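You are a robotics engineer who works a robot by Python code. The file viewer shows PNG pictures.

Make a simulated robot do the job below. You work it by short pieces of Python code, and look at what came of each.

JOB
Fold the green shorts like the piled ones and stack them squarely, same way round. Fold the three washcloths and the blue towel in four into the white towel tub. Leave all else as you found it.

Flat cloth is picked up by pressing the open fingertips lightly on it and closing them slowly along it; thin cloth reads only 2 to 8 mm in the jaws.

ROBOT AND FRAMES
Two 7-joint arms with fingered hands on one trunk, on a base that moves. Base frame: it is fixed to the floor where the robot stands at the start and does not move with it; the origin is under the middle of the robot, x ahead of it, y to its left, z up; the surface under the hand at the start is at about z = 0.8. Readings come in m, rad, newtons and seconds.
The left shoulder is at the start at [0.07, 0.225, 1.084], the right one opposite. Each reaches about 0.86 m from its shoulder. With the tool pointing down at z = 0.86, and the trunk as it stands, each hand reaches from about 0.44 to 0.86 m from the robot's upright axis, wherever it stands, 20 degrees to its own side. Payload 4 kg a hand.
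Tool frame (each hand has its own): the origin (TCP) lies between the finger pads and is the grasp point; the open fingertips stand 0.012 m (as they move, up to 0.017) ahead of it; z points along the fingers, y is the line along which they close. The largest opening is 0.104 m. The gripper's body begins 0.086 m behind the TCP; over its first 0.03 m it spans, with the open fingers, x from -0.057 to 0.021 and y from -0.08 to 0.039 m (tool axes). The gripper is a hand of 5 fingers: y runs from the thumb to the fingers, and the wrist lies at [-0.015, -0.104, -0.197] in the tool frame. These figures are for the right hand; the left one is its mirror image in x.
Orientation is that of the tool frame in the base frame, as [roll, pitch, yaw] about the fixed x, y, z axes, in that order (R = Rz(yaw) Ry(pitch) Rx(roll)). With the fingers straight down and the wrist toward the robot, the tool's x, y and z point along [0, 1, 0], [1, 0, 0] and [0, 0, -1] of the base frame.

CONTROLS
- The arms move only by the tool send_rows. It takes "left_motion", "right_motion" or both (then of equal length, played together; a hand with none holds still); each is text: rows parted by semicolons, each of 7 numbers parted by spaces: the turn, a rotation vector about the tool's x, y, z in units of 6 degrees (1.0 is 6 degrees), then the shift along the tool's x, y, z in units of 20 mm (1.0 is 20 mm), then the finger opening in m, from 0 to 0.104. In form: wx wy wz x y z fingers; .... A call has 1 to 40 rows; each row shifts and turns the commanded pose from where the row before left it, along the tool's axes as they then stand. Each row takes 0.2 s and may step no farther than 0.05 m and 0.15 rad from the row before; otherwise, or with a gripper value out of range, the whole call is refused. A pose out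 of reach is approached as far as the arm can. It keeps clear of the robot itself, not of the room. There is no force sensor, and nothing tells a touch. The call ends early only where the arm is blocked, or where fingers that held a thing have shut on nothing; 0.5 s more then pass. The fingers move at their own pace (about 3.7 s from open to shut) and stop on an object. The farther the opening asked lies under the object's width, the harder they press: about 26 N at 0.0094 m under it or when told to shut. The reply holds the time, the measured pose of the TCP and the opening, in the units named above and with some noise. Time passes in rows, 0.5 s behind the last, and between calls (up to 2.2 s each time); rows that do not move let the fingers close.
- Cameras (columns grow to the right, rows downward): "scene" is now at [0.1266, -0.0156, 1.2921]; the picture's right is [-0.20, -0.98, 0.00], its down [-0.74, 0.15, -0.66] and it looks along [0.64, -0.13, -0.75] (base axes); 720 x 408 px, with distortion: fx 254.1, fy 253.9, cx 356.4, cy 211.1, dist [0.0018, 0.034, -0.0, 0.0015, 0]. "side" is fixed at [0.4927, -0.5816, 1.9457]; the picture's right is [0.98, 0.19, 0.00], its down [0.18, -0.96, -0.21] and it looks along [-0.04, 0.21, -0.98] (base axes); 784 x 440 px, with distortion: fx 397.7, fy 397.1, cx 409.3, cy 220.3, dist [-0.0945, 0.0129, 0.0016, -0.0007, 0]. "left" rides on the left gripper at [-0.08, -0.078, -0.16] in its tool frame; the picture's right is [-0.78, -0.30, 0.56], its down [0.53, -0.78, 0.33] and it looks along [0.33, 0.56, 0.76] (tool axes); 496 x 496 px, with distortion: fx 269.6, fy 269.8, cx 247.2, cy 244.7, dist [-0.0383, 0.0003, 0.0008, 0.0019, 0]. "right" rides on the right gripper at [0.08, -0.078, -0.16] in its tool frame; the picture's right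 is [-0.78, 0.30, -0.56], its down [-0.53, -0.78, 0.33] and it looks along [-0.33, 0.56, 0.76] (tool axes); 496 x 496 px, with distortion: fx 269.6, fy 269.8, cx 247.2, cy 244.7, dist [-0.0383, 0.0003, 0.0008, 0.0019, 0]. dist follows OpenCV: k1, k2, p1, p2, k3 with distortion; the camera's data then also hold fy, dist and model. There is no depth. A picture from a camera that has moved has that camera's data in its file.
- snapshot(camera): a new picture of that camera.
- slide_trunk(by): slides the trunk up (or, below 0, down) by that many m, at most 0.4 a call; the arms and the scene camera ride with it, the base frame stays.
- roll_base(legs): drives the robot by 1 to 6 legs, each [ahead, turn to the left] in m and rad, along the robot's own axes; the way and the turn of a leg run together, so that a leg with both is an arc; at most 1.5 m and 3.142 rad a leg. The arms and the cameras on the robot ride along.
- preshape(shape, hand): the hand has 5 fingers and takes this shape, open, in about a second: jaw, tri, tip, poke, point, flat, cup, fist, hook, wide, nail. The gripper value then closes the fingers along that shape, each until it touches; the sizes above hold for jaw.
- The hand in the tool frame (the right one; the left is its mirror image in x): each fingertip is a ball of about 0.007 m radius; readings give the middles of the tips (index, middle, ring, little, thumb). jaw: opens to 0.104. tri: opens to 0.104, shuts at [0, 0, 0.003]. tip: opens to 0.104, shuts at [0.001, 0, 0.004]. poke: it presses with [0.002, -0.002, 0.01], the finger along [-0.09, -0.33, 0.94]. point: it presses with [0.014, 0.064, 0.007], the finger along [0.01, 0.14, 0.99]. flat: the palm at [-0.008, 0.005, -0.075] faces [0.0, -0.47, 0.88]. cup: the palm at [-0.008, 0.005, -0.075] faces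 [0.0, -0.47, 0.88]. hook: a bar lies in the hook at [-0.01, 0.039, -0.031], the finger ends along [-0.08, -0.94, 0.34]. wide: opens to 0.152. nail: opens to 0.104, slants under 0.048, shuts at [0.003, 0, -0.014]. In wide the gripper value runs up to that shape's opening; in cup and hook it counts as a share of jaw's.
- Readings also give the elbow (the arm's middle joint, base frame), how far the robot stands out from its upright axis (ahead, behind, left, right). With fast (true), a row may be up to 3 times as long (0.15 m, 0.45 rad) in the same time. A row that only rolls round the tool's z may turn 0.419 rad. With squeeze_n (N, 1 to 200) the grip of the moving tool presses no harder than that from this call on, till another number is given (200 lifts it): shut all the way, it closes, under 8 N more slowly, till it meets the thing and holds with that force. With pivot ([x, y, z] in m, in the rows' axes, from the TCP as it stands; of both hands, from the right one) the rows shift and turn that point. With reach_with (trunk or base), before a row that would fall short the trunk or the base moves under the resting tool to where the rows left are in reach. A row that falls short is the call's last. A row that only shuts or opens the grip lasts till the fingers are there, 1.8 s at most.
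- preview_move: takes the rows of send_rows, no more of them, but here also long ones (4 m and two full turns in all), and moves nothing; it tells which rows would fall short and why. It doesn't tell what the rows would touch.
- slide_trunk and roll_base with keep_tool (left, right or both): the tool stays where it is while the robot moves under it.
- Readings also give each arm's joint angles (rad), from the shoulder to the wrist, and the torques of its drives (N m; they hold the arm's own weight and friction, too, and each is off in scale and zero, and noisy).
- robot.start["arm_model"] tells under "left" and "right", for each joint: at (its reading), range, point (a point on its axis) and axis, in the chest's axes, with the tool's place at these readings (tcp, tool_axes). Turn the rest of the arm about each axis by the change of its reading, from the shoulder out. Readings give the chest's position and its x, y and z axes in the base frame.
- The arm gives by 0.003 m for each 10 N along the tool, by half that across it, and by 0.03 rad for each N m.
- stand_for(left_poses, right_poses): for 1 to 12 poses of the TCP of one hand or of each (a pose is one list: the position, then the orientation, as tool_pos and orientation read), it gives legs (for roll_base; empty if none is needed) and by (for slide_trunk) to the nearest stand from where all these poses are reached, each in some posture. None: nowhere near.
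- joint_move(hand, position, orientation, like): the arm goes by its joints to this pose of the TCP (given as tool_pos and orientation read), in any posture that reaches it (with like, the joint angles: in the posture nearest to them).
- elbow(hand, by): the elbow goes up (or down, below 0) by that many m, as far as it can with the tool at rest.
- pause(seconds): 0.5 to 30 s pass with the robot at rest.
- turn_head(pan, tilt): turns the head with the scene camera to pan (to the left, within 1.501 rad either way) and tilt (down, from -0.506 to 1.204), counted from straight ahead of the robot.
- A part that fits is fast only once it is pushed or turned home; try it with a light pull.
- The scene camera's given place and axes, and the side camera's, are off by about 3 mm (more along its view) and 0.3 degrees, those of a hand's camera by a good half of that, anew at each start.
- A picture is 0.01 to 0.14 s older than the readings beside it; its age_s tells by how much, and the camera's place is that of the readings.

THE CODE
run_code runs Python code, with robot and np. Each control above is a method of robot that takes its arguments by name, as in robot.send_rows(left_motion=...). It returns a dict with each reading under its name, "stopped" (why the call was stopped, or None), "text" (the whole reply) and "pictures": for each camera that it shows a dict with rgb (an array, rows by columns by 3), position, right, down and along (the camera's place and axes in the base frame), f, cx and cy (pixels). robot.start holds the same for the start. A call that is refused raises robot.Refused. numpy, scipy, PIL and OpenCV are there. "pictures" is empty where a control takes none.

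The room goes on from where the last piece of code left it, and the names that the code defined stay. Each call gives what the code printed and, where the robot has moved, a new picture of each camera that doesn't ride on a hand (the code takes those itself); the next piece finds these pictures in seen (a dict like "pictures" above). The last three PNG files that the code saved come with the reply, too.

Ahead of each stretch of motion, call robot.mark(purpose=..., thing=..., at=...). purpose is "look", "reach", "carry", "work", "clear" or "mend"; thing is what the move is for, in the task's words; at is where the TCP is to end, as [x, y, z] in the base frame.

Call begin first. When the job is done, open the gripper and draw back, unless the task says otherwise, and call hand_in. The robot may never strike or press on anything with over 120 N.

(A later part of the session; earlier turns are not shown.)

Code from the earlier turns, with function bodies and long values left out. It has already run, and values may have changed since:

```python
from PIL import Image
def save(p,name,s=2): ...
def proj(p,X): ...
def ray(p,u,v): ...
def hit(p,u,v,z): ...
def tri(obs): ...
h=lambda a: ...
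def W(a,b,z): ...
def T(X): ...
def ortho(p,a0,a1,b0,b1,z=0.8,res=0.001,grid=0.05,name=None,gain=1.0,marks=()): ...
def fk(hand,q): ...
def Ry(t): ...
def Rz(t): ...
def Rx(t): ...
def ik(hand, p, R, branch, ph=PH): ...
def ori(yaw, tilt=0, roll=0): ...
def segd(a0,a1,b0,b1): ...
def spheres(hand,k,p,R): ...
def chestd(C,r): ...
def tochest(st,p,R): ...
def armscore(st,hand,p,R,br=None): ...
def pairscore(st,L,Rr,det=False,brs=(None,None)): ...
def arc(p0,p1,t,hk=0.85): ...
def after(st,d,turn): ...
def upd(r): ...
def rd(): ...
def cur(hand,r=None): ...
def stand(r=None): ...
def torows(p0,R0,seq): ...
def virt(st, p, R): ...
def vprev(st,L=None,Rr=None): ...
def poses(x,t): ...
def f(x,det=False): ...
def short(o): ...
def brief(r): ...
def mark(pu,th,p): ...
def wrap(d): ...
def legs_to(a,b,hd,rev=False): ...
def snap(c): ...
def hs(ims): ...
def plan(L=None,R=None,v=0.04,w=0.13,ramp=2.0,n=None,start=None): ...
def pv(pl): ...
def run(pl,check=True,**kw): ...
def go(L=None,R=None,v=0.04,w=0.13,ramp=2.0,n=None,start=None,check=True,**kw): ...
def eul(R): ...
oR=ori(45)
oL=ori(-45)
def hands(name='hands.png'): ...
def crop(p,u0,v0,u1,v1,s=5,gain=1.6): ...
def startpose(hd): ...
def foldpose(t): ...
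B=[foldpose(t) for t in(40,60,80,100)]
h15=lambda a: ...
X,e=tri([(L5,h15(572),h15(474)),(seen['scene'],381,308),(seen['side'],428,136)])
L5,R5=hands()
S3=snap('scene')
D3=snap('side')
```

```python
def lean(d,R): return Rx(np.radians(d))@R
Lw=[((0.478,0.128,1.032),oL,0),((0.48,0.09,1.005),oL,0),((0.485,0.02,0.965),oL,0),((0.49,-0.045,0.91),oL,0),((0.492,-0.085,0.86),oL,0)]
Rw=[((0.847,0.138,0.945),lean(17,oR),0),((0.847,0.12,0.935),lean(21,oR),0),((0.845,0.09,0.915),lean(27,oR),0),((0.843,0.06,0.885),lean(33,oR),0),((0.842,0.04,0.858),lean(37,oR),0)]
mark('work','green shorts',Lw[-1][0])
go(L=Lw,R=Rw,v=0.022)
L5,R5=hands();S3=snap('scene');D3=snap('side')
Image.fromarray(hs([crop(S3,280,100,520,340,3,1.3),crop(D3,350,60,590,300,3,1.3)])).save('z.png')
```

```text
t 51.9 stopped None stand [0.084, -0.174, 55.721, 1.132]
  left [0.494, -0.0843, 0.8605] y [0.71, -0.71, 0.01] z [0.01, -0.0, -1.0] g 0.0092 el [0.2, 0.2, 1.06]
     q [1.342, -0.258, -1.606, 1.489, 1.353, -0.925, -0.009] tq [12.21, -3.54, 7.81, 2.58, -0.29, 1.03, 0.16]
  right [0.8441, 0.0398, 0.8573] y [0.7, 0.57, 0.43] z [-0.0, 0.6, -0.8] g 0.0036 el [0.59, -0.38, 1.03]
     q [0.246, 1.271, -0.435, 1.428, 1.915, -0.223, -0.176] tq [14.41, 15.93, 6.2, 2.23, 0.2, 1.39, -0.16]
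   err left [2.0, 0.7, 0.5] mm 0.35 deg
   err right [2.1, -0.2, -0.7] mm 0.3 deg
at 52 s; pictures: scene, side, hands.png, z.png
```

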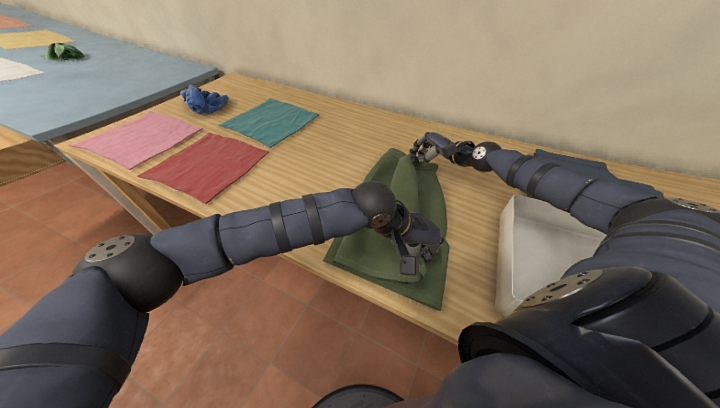

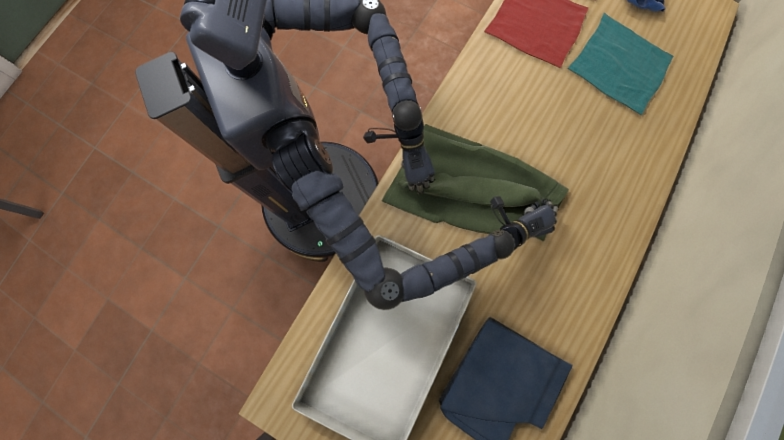

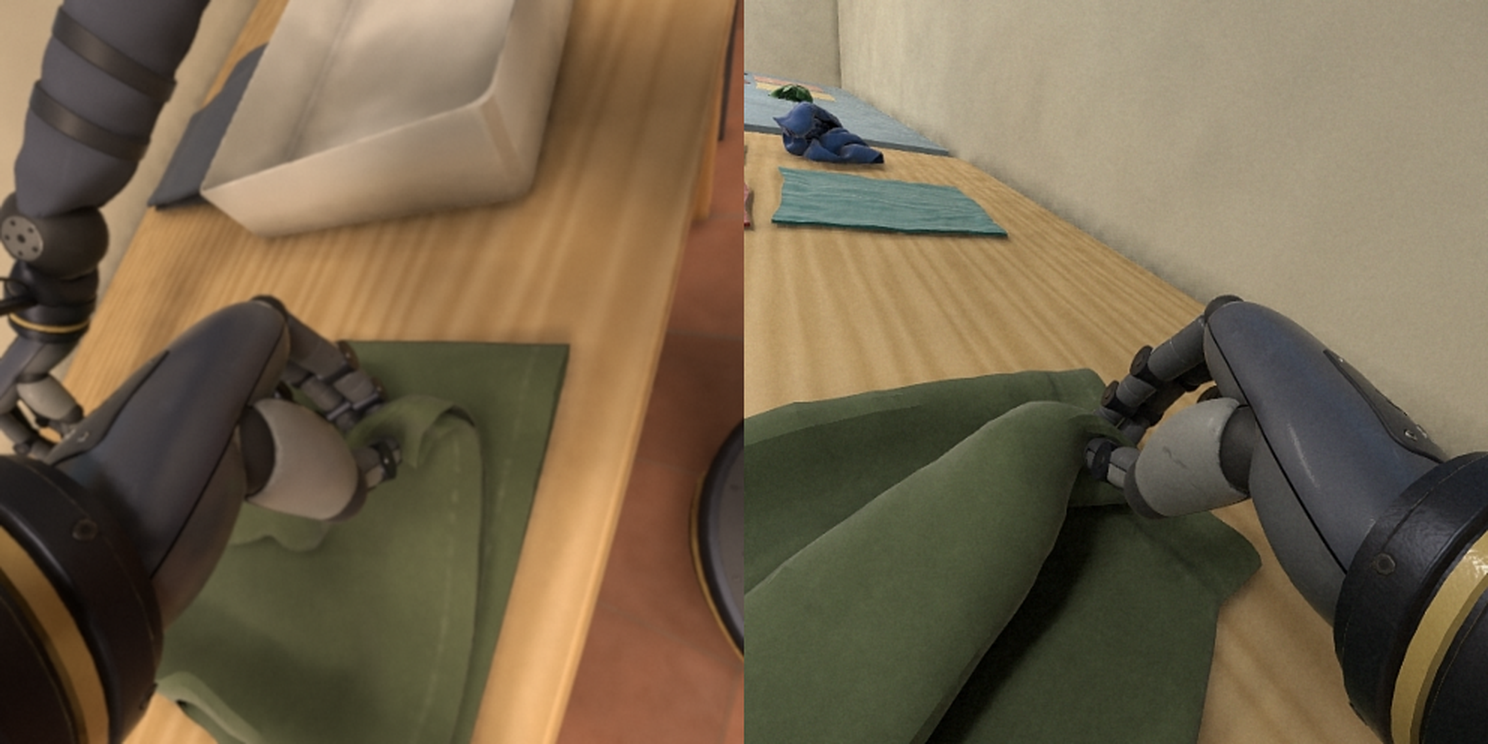

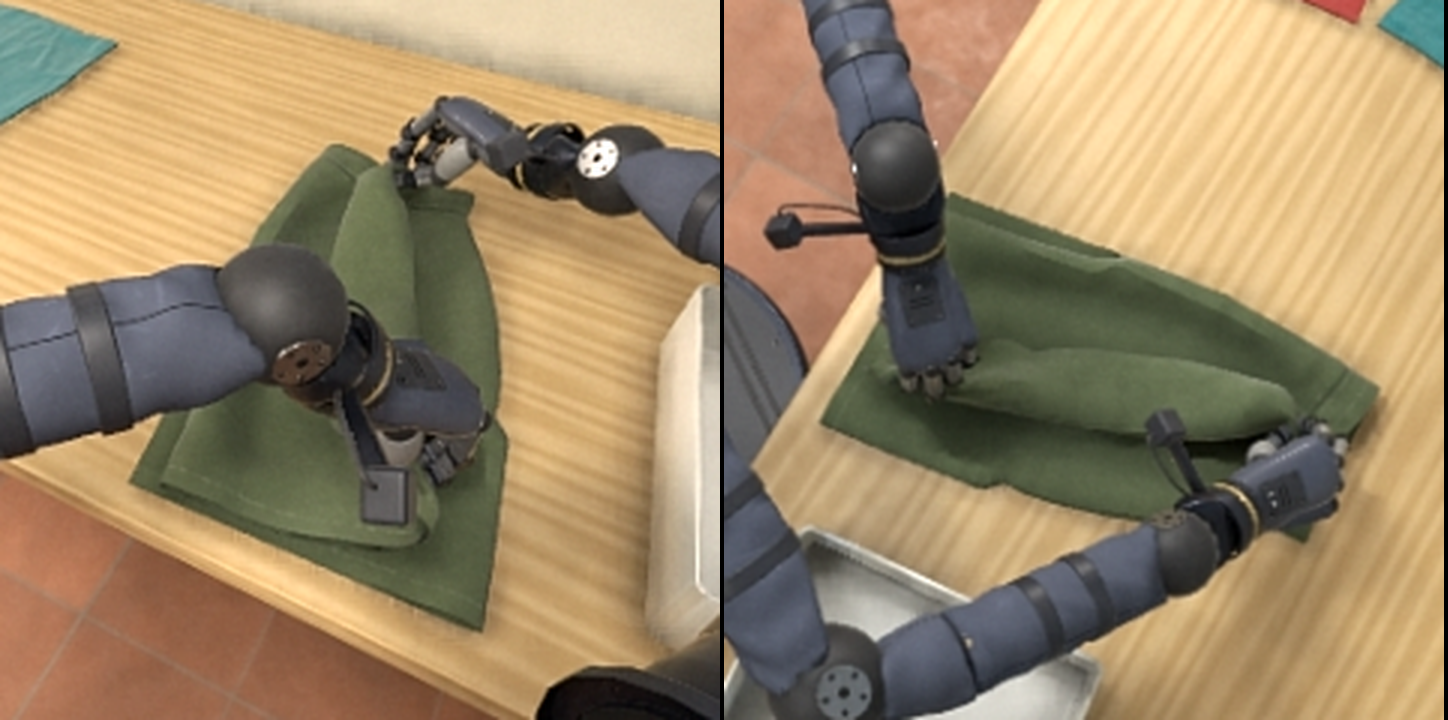

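```python
Image.fromarray(hs([ortho(S3,0.38,0.98,-0.22,0.28,z=0.808,res=0.0008,gain=1.3),ortho(D3,0.38,0.98,-0.22,0.28,z=0.808,res=0.0008,gain=1.3)])).save('o1.png')
for tgt in[(0.48,-0.12,0.84),(0.47,-0.15,0.84),(0.47,-0.17,0.86),(0.46,-0.18,0.9)]:
    print(tgt,pv(plan(L=[(tgt,oL,0.05)])))
```

```text
(0.48, -0.12, 0.84) (4, ['every row is in reach'])
(0.47, -0.15, 0.84) (4, ['every row is in reach'])
(0.47, -0.17, 0.86) (5, ["left hand would fall short: row 4, 5 (row 4: the arm would meet the robot's body; short by 0.016 m and 0.0 rad; no clear posture reaches the last pose from here; it does with the base -0.1 m ahead and 0.0 to the left; it does with the tool turned by [-0.087, -0.244, 0.0] rad about the base axes; with reach_with the robot looks for a place from which the rows are in reach)"])
(0.46, -0.18, 0.9) (5, ["left hand would fall short: row 4, 5 (row 4: the arm would meet the robot's body; short by 0.018 m and 0.0 rad; no clear posture reaches the last pose from here; it does with the base -0.1 m ahead and 0.0 to the left; it does with the tool turned by [-0.087, -0.244, 0.0] rad about the base axes; with reach_with the robot looks for a place from which the rows are in reach)"])
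at 52 s; pictures: scene, side, o1.png
```

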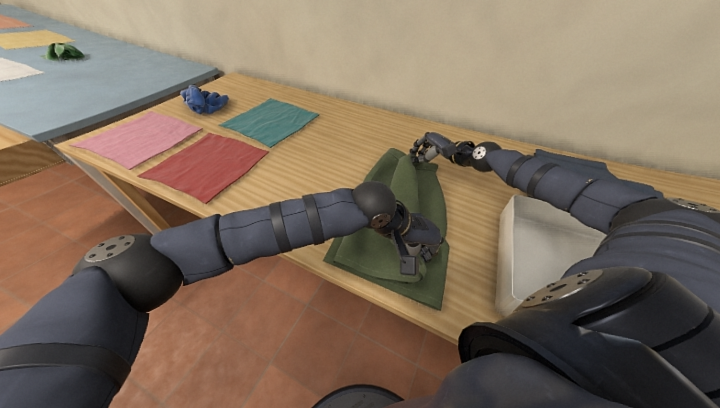

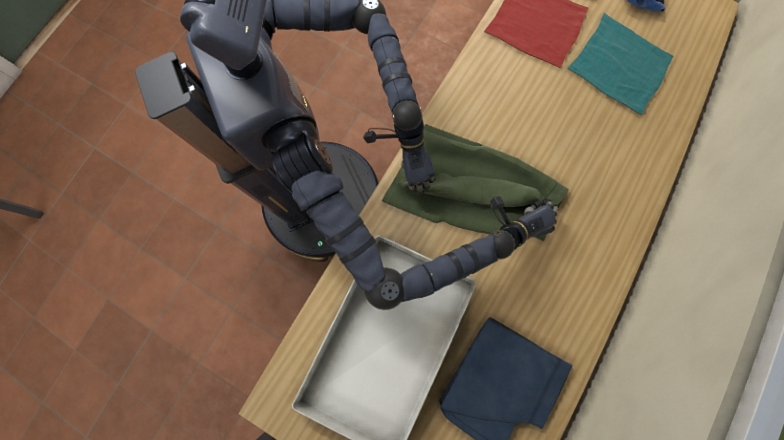

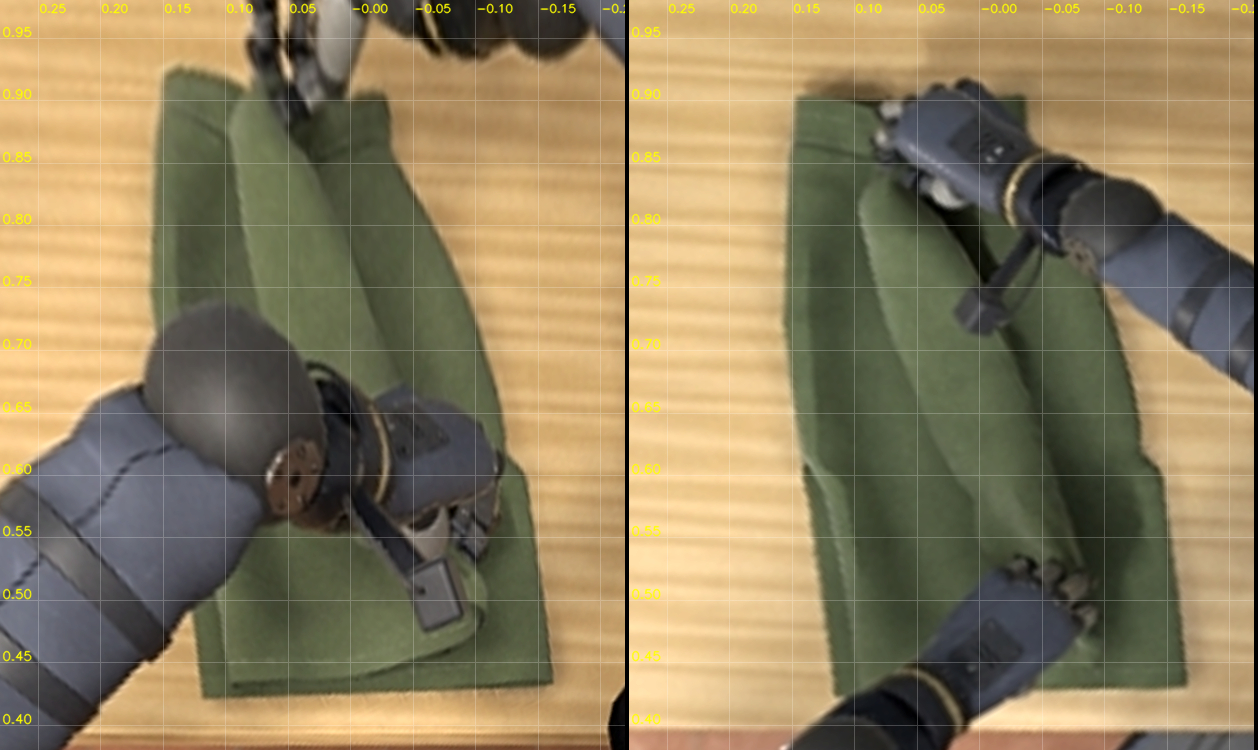

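```python
mark('work','green shorts',(0.485,-0.095,0.845))
go(L=[((0.488,-0.087,0.845),oL,0),((0.485,-0.095,0.845),oL,0.06)],R=[((0.843,0.037,0.846),lean(38,oR),0),((0.846,0.027,0.848),lean(38,oR),0.06)],n=6,ramp=1)
L5,R5=hands();S3=snap('scene');D3=snap('side')
Image.fromarray(hs([crop(S3,280,100,520,340,3,1.3),crop(D3,350,60,590,300,3,1.3)])).save('z.png')
```

```text
t 53.7 stopped None stand [0.084, -0.174, 55.713, 1.131]
  left [0.4863, -0.0946, 0.8451] y [0.71, -0.71, 0.01] z [0.0, -0.0, -1.0] g 0.0598 el [0.19, 0.2, 1.03]
     q [1.26, -0.26, -1.592, 1.513, 1.26, -0.962, 0.012] tq [12.94, -4.17, 8.21, 3.39, -0.27, 0.76, 0.03]
  right [0.8481, 0.0274, 0.848] y [0.7, 0.56, 0.43] z [-0.0, 0.62, -0.79] g 0.0584 el [0.58, -0.39, 1.02]
     q [0.131, 1.22, -0.279, 1.398, 2.012, -0.267, -0.333] tq [13.17, 15.59, 5.87, 1.84, 0.25, 1.1, -0.1]
   err left [1.3, 0.4, 0.1] mm 0.33 deg
   err right [2.1, 0.4, 0.0] mm 0.34 deg
at 54 s; pictures: scene, side, hands.png, z.png
```

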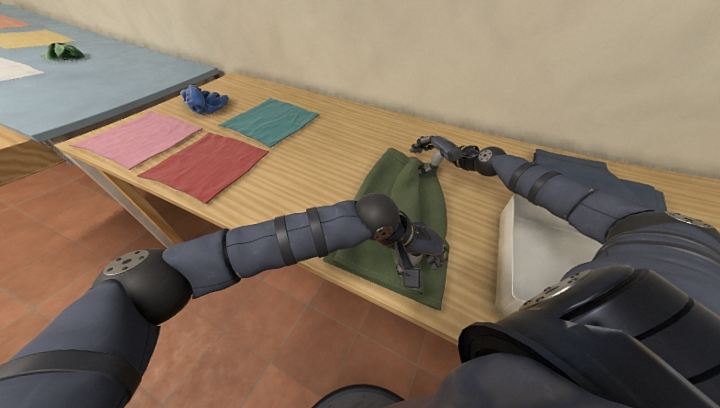

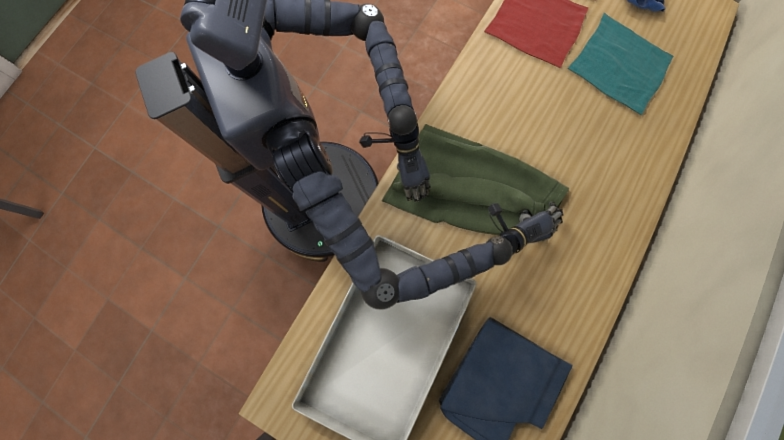

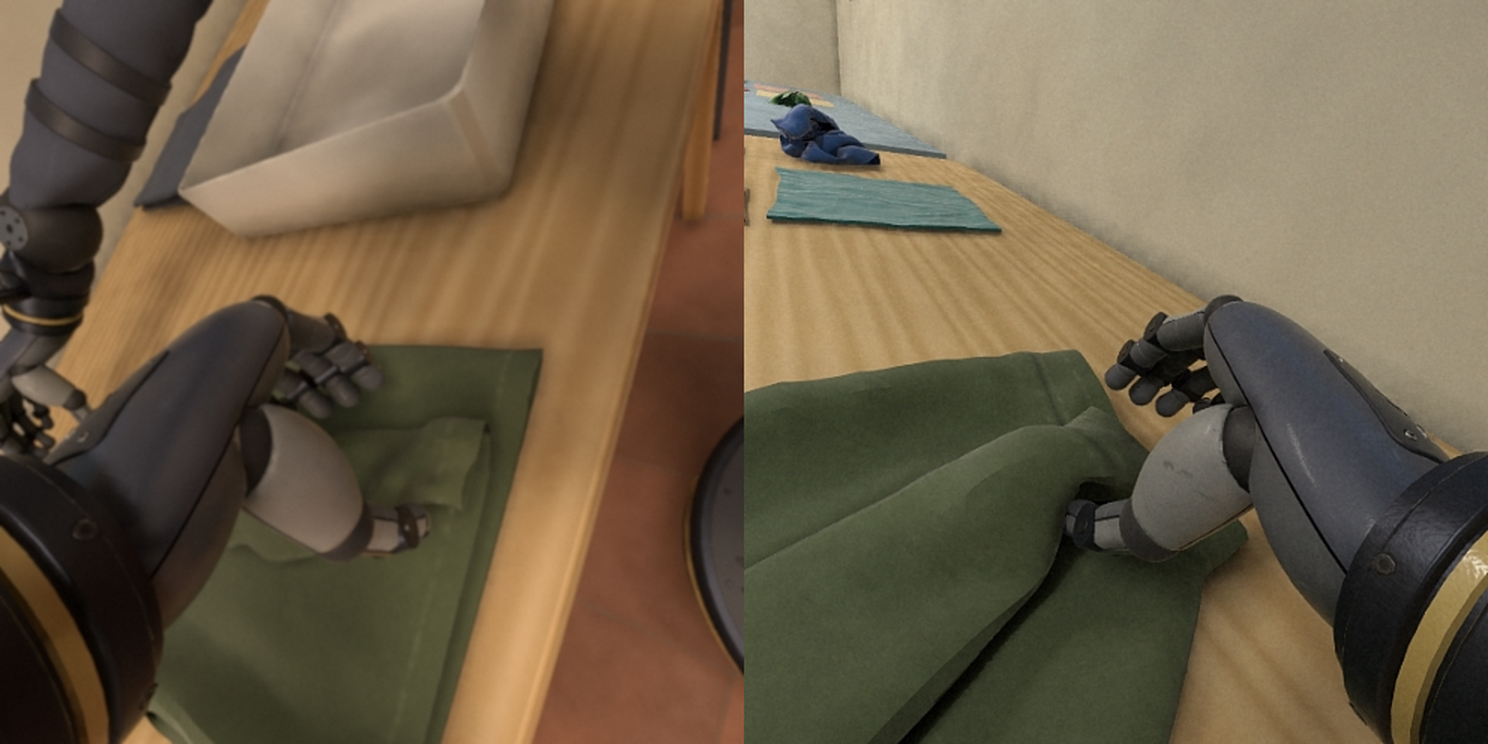

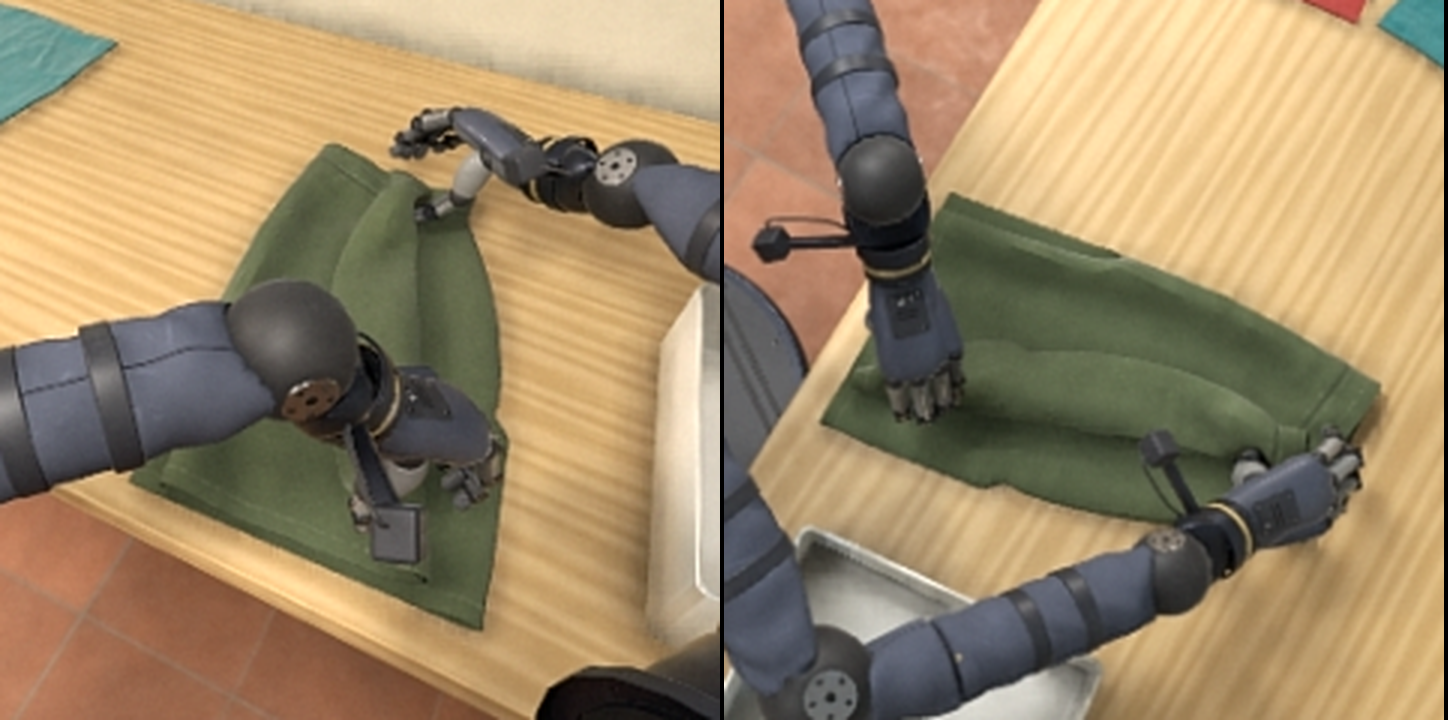

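```python
def rel(x,y,z,yaw=0,tilt=0,roll=0,st=None):
    s=st or stand();p=Rz(np.radians(s[2]))@np.array([x,y,0])+[s[0],s[1],z];return p,ori(s[2]+yaw,tilt,roll)
nL=rel(0.47,0.24,1.0,-45);nR=rel(0.52,-0.27,1.0,20)
mark('clear','green shorts',nL[0])
go(L=[((0.485,-0.09,0.90),oL,0.06),((0.44,0.05,0.98),ori(-25),0.06),(*nL,0.06)],R=[((0.84,0.0,0.89),lean(33,oR),0.06),((0.76,0.02,0.97),lean(15,ori(55)),0.06),(*nR,0.06)],v=0.045)
mark('reach','green shorts',(0.55,-0.02,0.9))
brief(robot.roll_base(legs=[[0.08,0],[0,float(np.radians(-55.7))]]))
brief(robot.turn_head(pan=0.05,tilt=0.85))
L5,R5=hands();S3=snap('scene');D3=snap('side')
Image.fromarray(hs([ortho(S3,0.38,0.98,-0.22,0.28,z=0.81,res=0.0007,gain=1.3),ortho(D3,0.38,0.98,-0.22,0.28,z=0.81,res=0.0007,gain=1.3)])).save('o1.png')
```

```text
t 57.9 stopped None stand [0.084, -0.174, 55.713, 1.132]
  left [0.1517, 0.3506, 0.9979] y [0.98, 0.19, 0.0] z [0.0, -0.0, -1.0] g 0.0604 el [-0.25, 0.28, 1.13]
     q [1.504, 1.265, -1.285, 2.082, 1.642, -1.127, 0.044] tq [9.73, 0.1, 8.56, 0.49, -0.4, 0.78, 0.13]
  right [0.6014, 0.1025, 0.9999] y [0.24, 0.97, 0.0] z [0.0, 0.0, -1.0] g 0.0584 el [0.62, -0.26, 1.03]
     q [0.92, 0.997, -0.517, 2.016, 1.18, -1.543, 0.372] tq [17.98, 6.67, 4.94, 1.07, -0.08, 1.13, -0.09]
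   err left [1.1, 0.9, -2.1] mm 0.36 deg
   err right [1.3, -1.2, -0.1] mm 0.38 deg
t 61.5 stopped None stand [0.13, -0.106, -0.588, 1.132]
  left [0.6033, 0.1287, 0.9979] y [0.7, -0.71, 0.0] z [-0.0, -0.0, -1.0] g 0.0604 el [0.32, 0.43, 1.13]
     q [1.504, 1.265, -1.283, 2.082, 1.641, -1.129, 0.044] tq [9.95, 0.73, 7.84, 0.32, -0.32, 0.96, 0.08]
  right [0.6472, -0.3838, 1.0] y [0.94, 0.34, 0.0] z [0.0, 0.0, -1.0] g 0.0584 el [0.35, -0.61, 1.03]
     q [0.92, 0.997, -0.517, 2.014, 1.18, -1.541, 0.37] tq [19.88, 6.5, 4.64, 0.67, -0.22, 0.89, -0.01]
t 62.9 stopped None stand [0.13, -0.107, -0.551, 1.132]
  left [0.6033, 0.1285, 0.998] y [0.7, -0.71, 0.0] z [-0.0, -0.0, -1.0] g 0.0604 el [0.32, 0.43, 1.13]
     q [1.504, 1.265, -1.283, 2.082, 1.641, -1.129, 0.044] tq [9.63, 0.29, 7.77, 0.39, -0.39, 0.89, 0.06]
  right [0.6475, -0.384, 1.0] y [0.94, 0.34, 0.0] z [0.0, 0.0, -1.0] g 0.0584 el [0.35, -0.61, 1.03]
     q [0.92, 0.997, -0.517, 2.014, 1.18, -1.541, 0.37] tq [18.77, 6.99, 4.97, 0.74, -0.06, 1.03, -0.05]
at 63 s; pictures: scene, side, hands.png, o1.png
```

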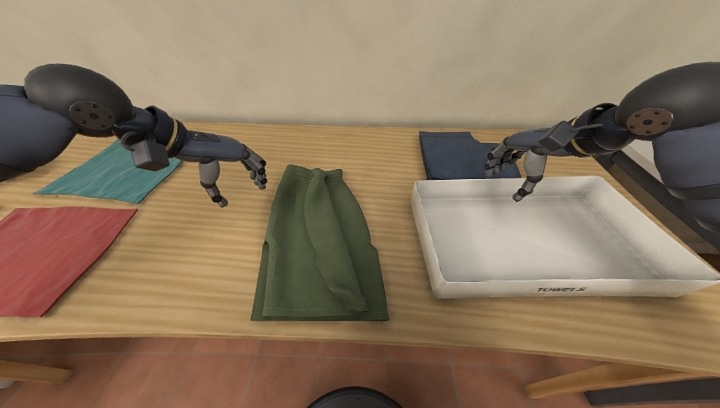

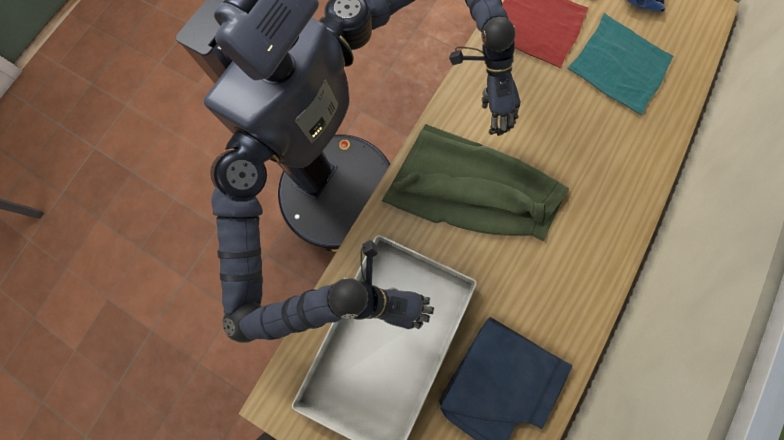

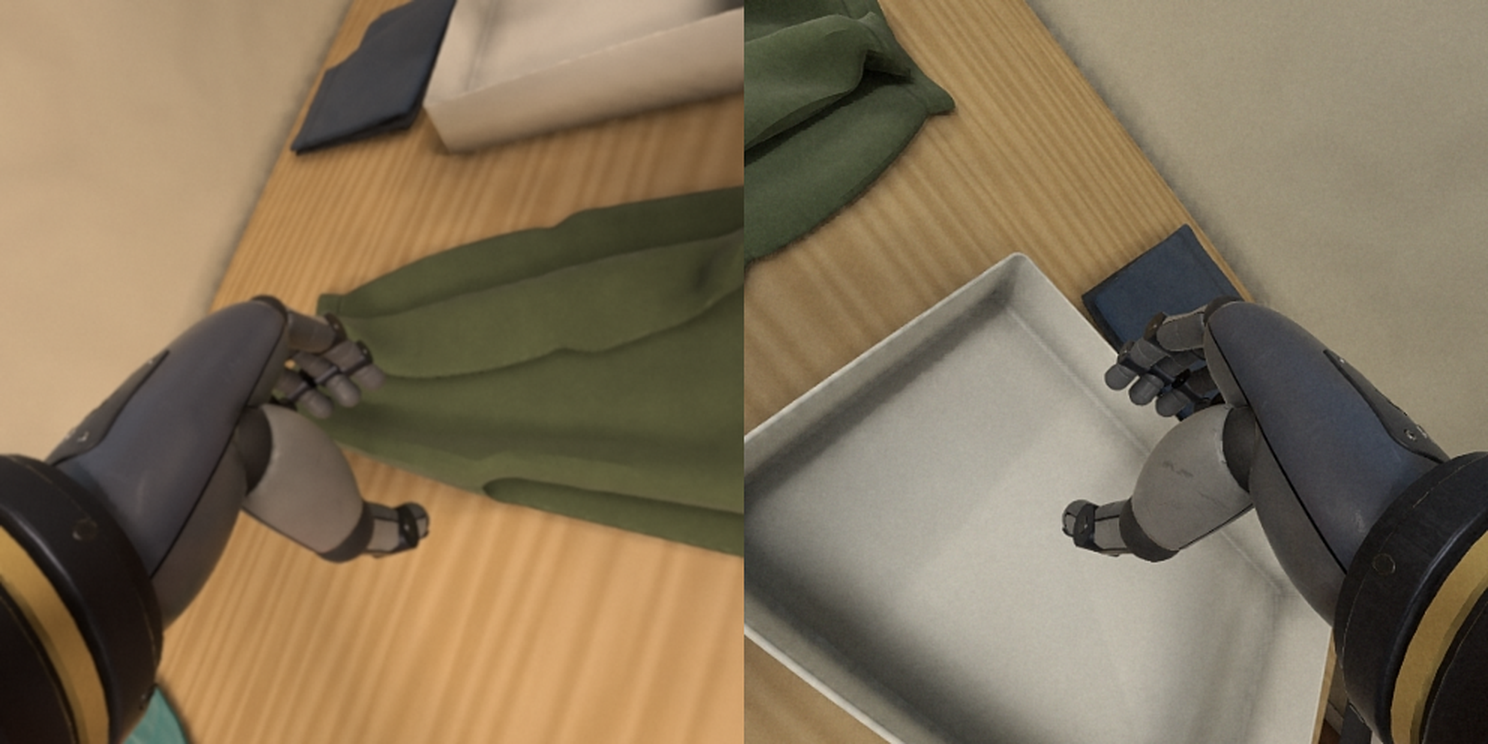

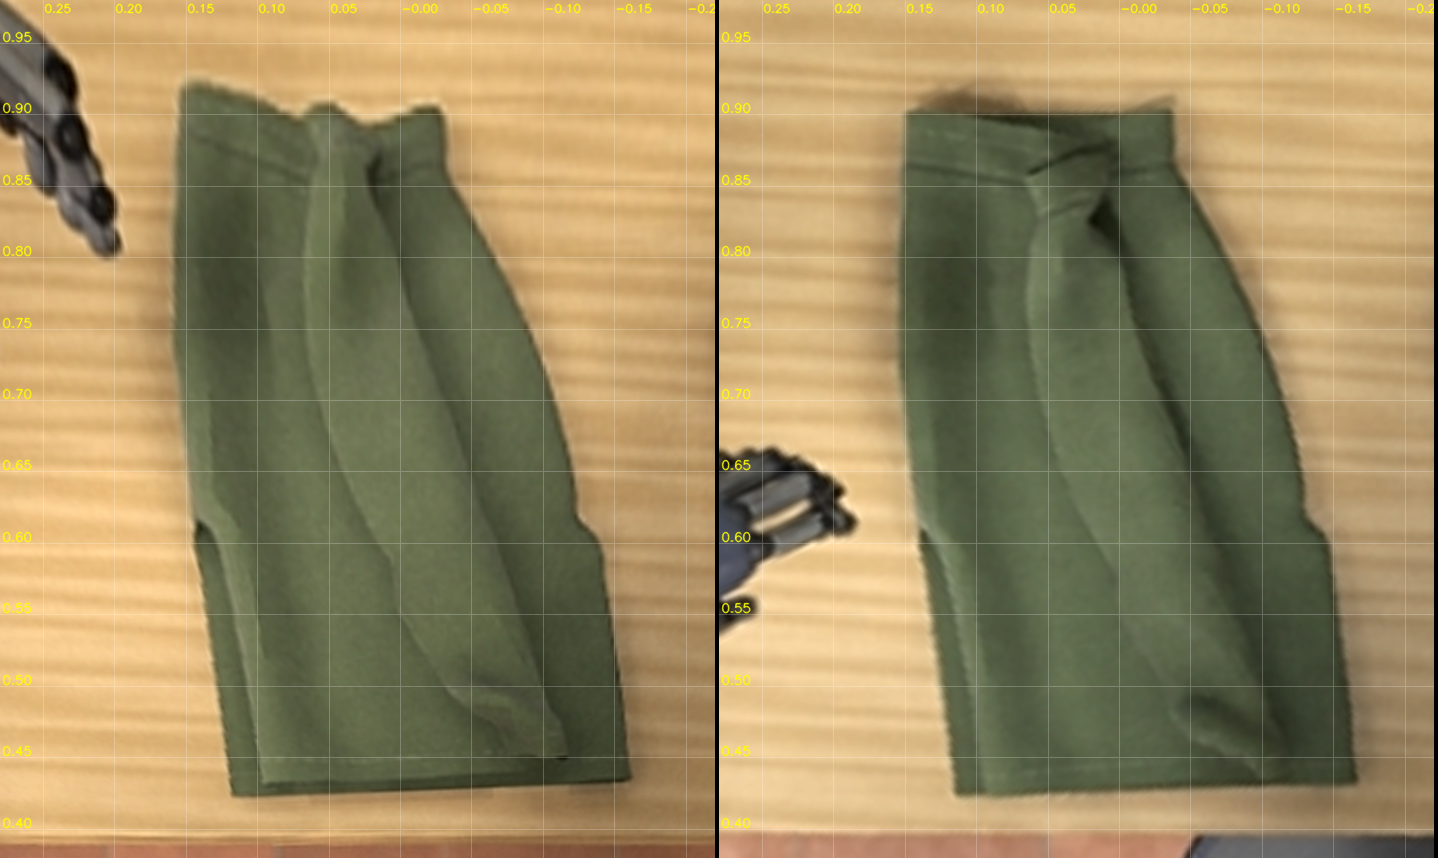

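```python
def bytip(tip,R,off): return np.array(tip,float)-R@np.array(off)
FT={'right':np.array([-0.003,0.059,0.0035]),'left':np.array([0.003,0.059,0.0035])}
oK=ori(95,-28)
def rk(a,b,z,R=None): R=oK if R is None else R;return (bytip((a,b,z),R,FT['right']),R,0.104)
mark('mend','green shorts',rk(0.69,0.0,0.815)[0])
pl=plan(R=[((0.66,-0.15,0.98),ori(60,-15),0.104),rk(0.675,0.07,0.88),rk(0.675,0.076,0.835),rk(0.675,0.072,0.8155),rk(0.68,0.05,0.8145),rk(0.69,0.0,0.8145)],v=0.035)
print(pv(pl));run(pl)
def views(a0=0.38,a1=0.98,b0=-0.22,b1=0.28,z=0.81,res=0.0008):
    global L5,R5,S3,D3
    L5,R5=hands();S3=snap('scene');D3=snap('side')
    Image.fromarray(hs([ortho(S3,a0,a1,b0,b1,z=z,res=res,gain=1.3),ortho(D3,a0,a1,b0,b1,z=z,res=res,gain=1.3)])).save('o1.png')
views()
```

```text
(18, ['every row is in reach'])
t 67.0 stopped None stand [0.13, -0.106, -0.551, 1.132]
  left [0.6032, 0.1287, 0.9979] y [0.7, -0.71, 0.0] z [-0.0, -0.0, -1.0] g 0.0604 el [0.32, 0.43, 1.13]
     q [1.504, 1.265, -1.283, 2.082, 1.641, -1.129, 0.044] tq [10.22, -0.05, 7.31, 0.31, -0.46, 0.77, 0.2]
  right [0.6908, -0.05, 0.8451] y [-0.07, 0.88, -0.47] z [0.04, -0.47, -0.88] g 0.098 el [0.52, -0.3, 1.08]
     q [1.414, -0.047, -1.508, 0.969, 1.499, -1.412, -0.66] tq [28.21, -0.01, 4.07, 0.19, 0.26, 0.28, -0.09]
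   err right [-0.6, 0.5, -0.2] mm 0.29 deg
at 68 s; pictures: scene, side, hands.png, o1.png
```

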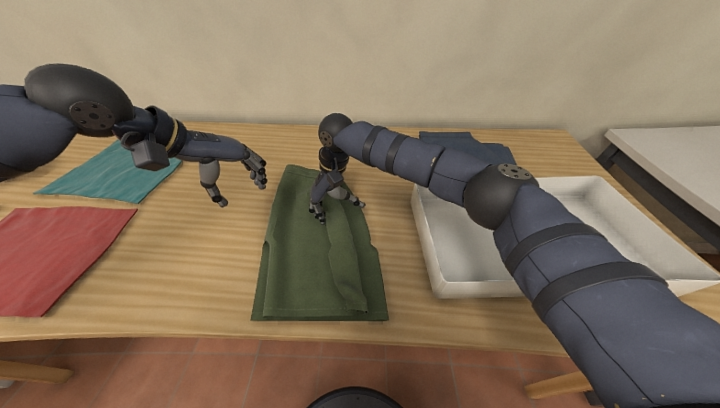

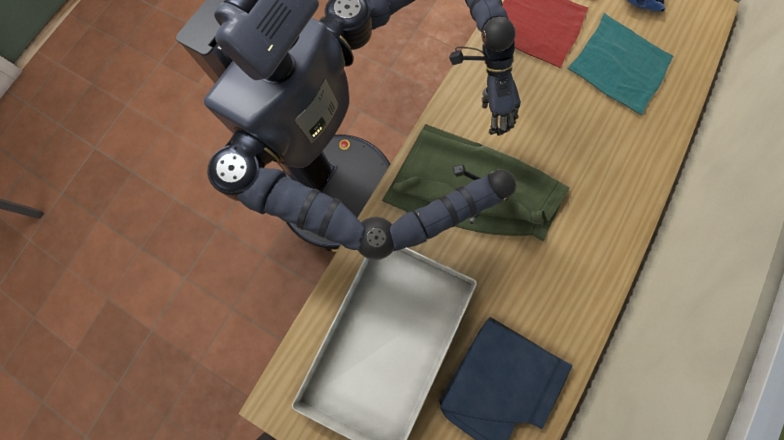

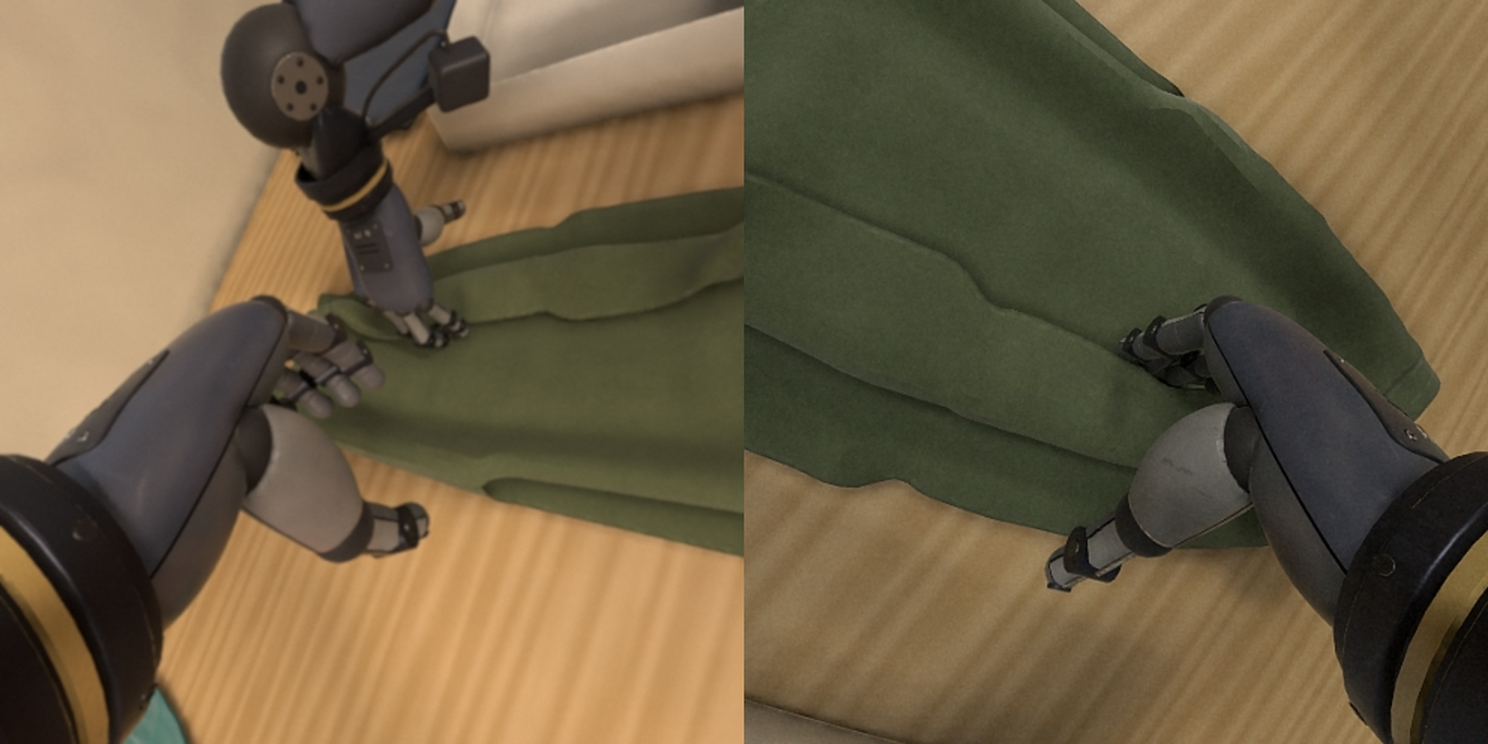

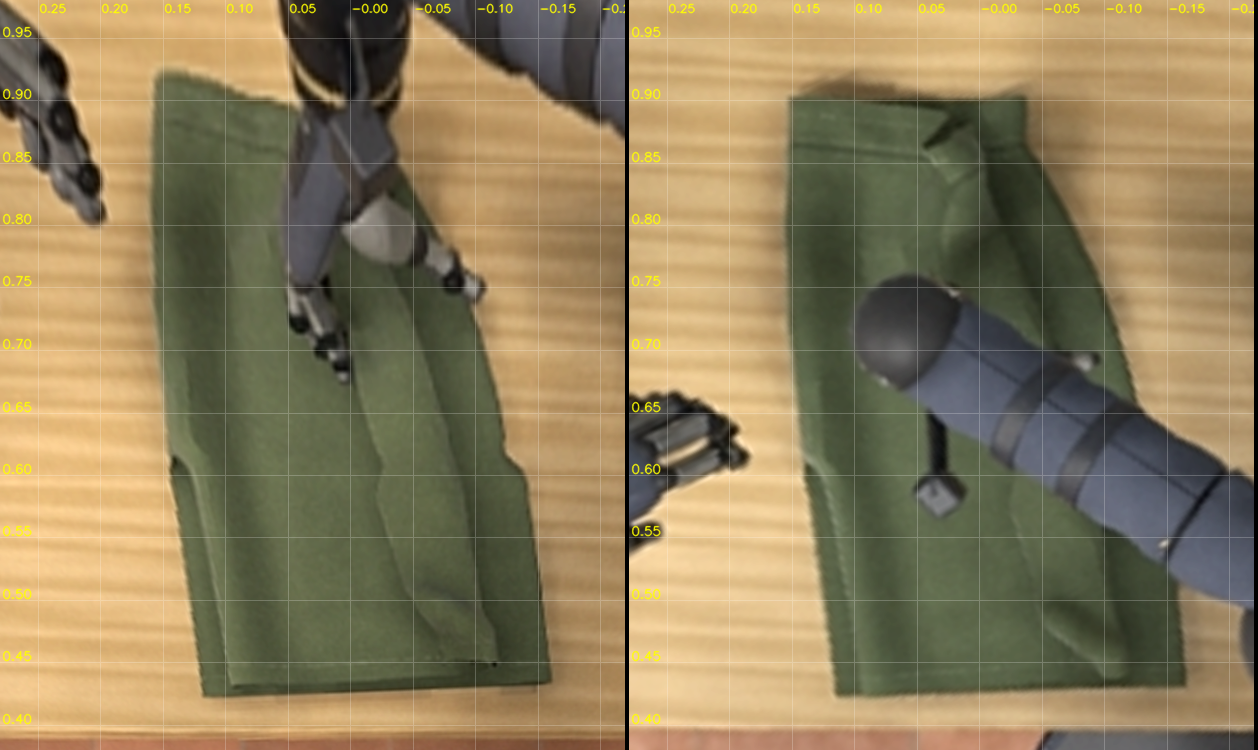

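```python
oK2=ori(95,-38)
mark('mend','green shorts',rk(0.69,-0.125,0.83,oK2)[0])
go(R=[rk(0.69,-0.05,0.8145,ori(95,-33)),rk(0.69,-0.10,0.8148,oK2),rk(0.69,-0.125,0.8165,oK2)],v=0.025)
views()
```

```text
t 69.9 stopped None stand [0.13, -0.106, -0.551, 1.132]
  left [0.6033, 0.1286, 0.998] y [0.7, -0.71, 0.0] z [-0.0, -0.0, -1.0] g 0.0604 el [0.32, 0.43, 1.13]
     q [1.504, 1.265, -1.281, 2.082, 1.642, -1.131, 0.044] tq [10.12, 0.05, 7.12, 0.14, -0.31, 0.88, 0.07]
  right [0.6914, -0.1695, 0.8562] y [-0.07, 0.78, -0.62] z [0.06, -0.61, -0.79] g 0.0988 el [0.52, -0.38, 1.1]
     q [1.48, 0.201, -1.602, 1.222, 1.492, -1.506, -0.641] tq [27.65, 1.08, 5.42, -0.39, 0.07, 0.13, -0.13]
   err right [0.5, -0.1, 0.6] mm 0.08 deg
at 71 s; pictures: scene, side, hands.png, o1.png
```

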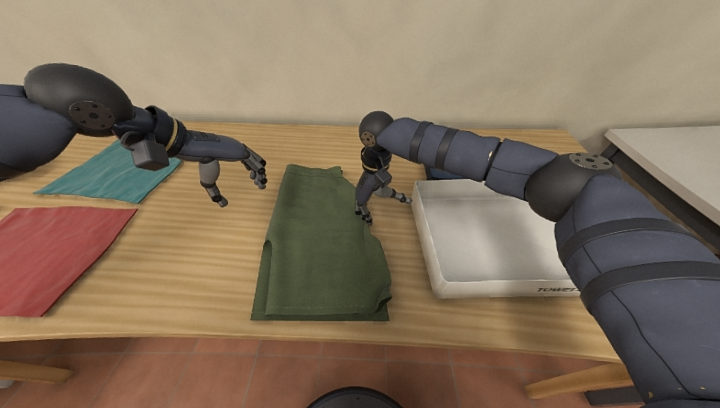

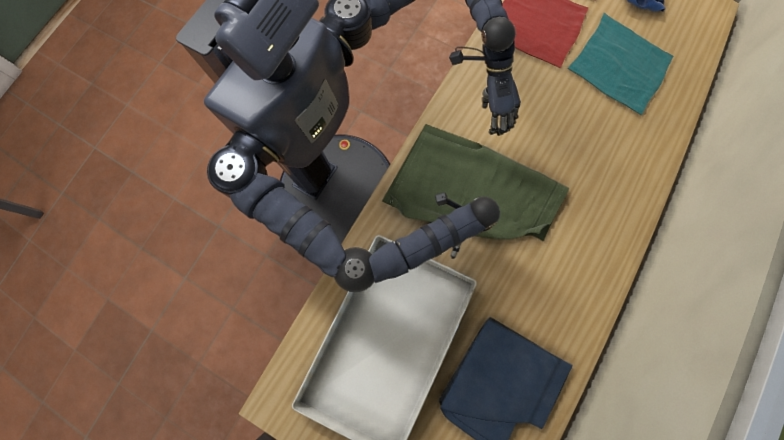

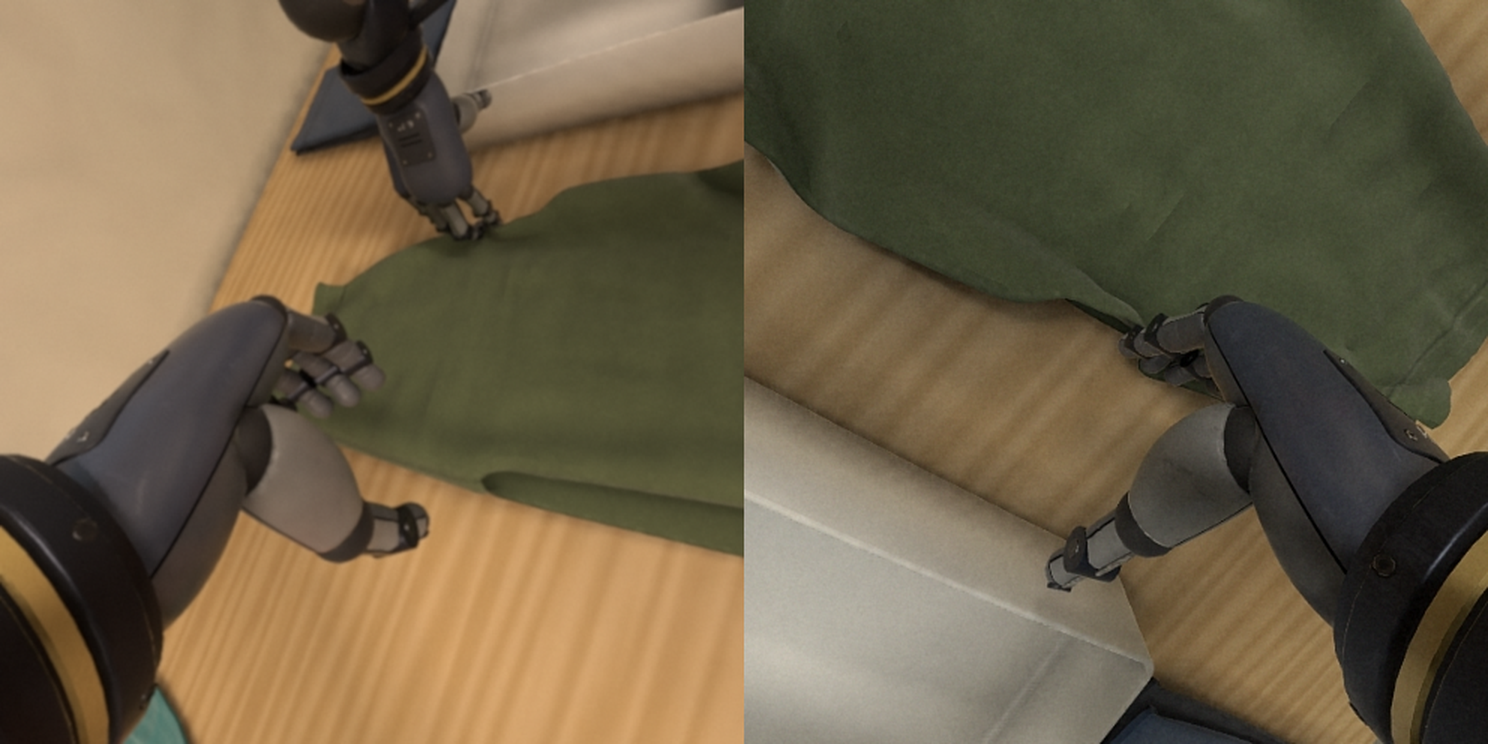

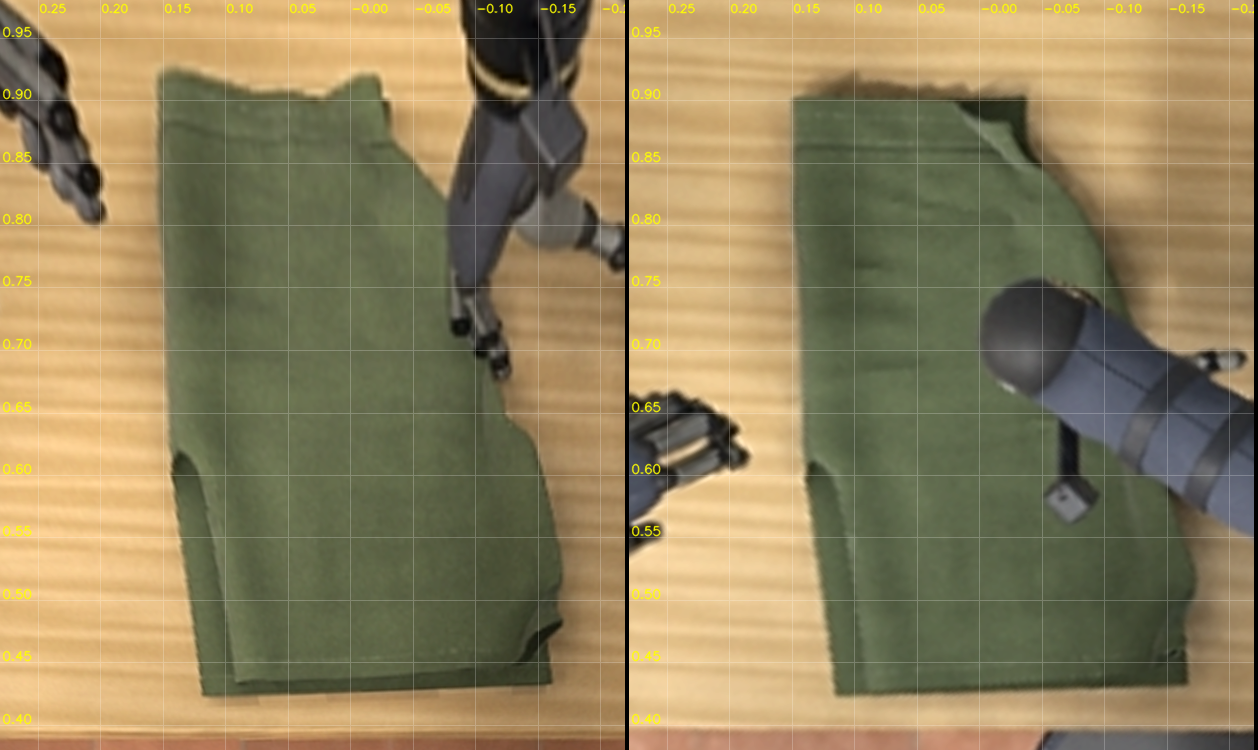

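```python
mark('mend','green shorts',rk(0.56,-0.11,0.89,oK2)[0])
go(R=[rk(0.688,-0.133,0.835,oK2),rk(0.63,-0.125,0.88,oK2),rk(0.56,-0.11,0.89,oK2)],v=0.035)
views()
```

```text
t 72.7 stopped None stand [0.13, -0.106, -0.551, 1.133]
  left [0.6033, 0.1285, 0.9979] y [0.7, -0.71, 0.0] z [-0.0, -0.0, -1.0] g 0.0604 el [0.32, 0.43, 1.13]
     q [1.503, 1.265, -1.283, 2.084, 1.641, -1.127, 0.044] tq [10.06, 1.17, 7.77, 0.15, -0.37, 0.76, 0.04]
  right [0.5607, -0.1547, 0.9291] y [-0.07, 0.78, -0.62] z [0.05, -0.61, -0.79] g 0.097 el [0.52, -0.42, 1.14]
     q [1.576, 0.318, -1.527, 1.784, 1.58, -1.632, -0.202] tq [23.89, 2.23, 5.68, -0.42, 0.11, 0.33, -0.1]
   err right [-0.1, -0.3, 0.0] mm 0.11 deg
at 74 s; pictures: scene, side, hands.png, o1.png
```

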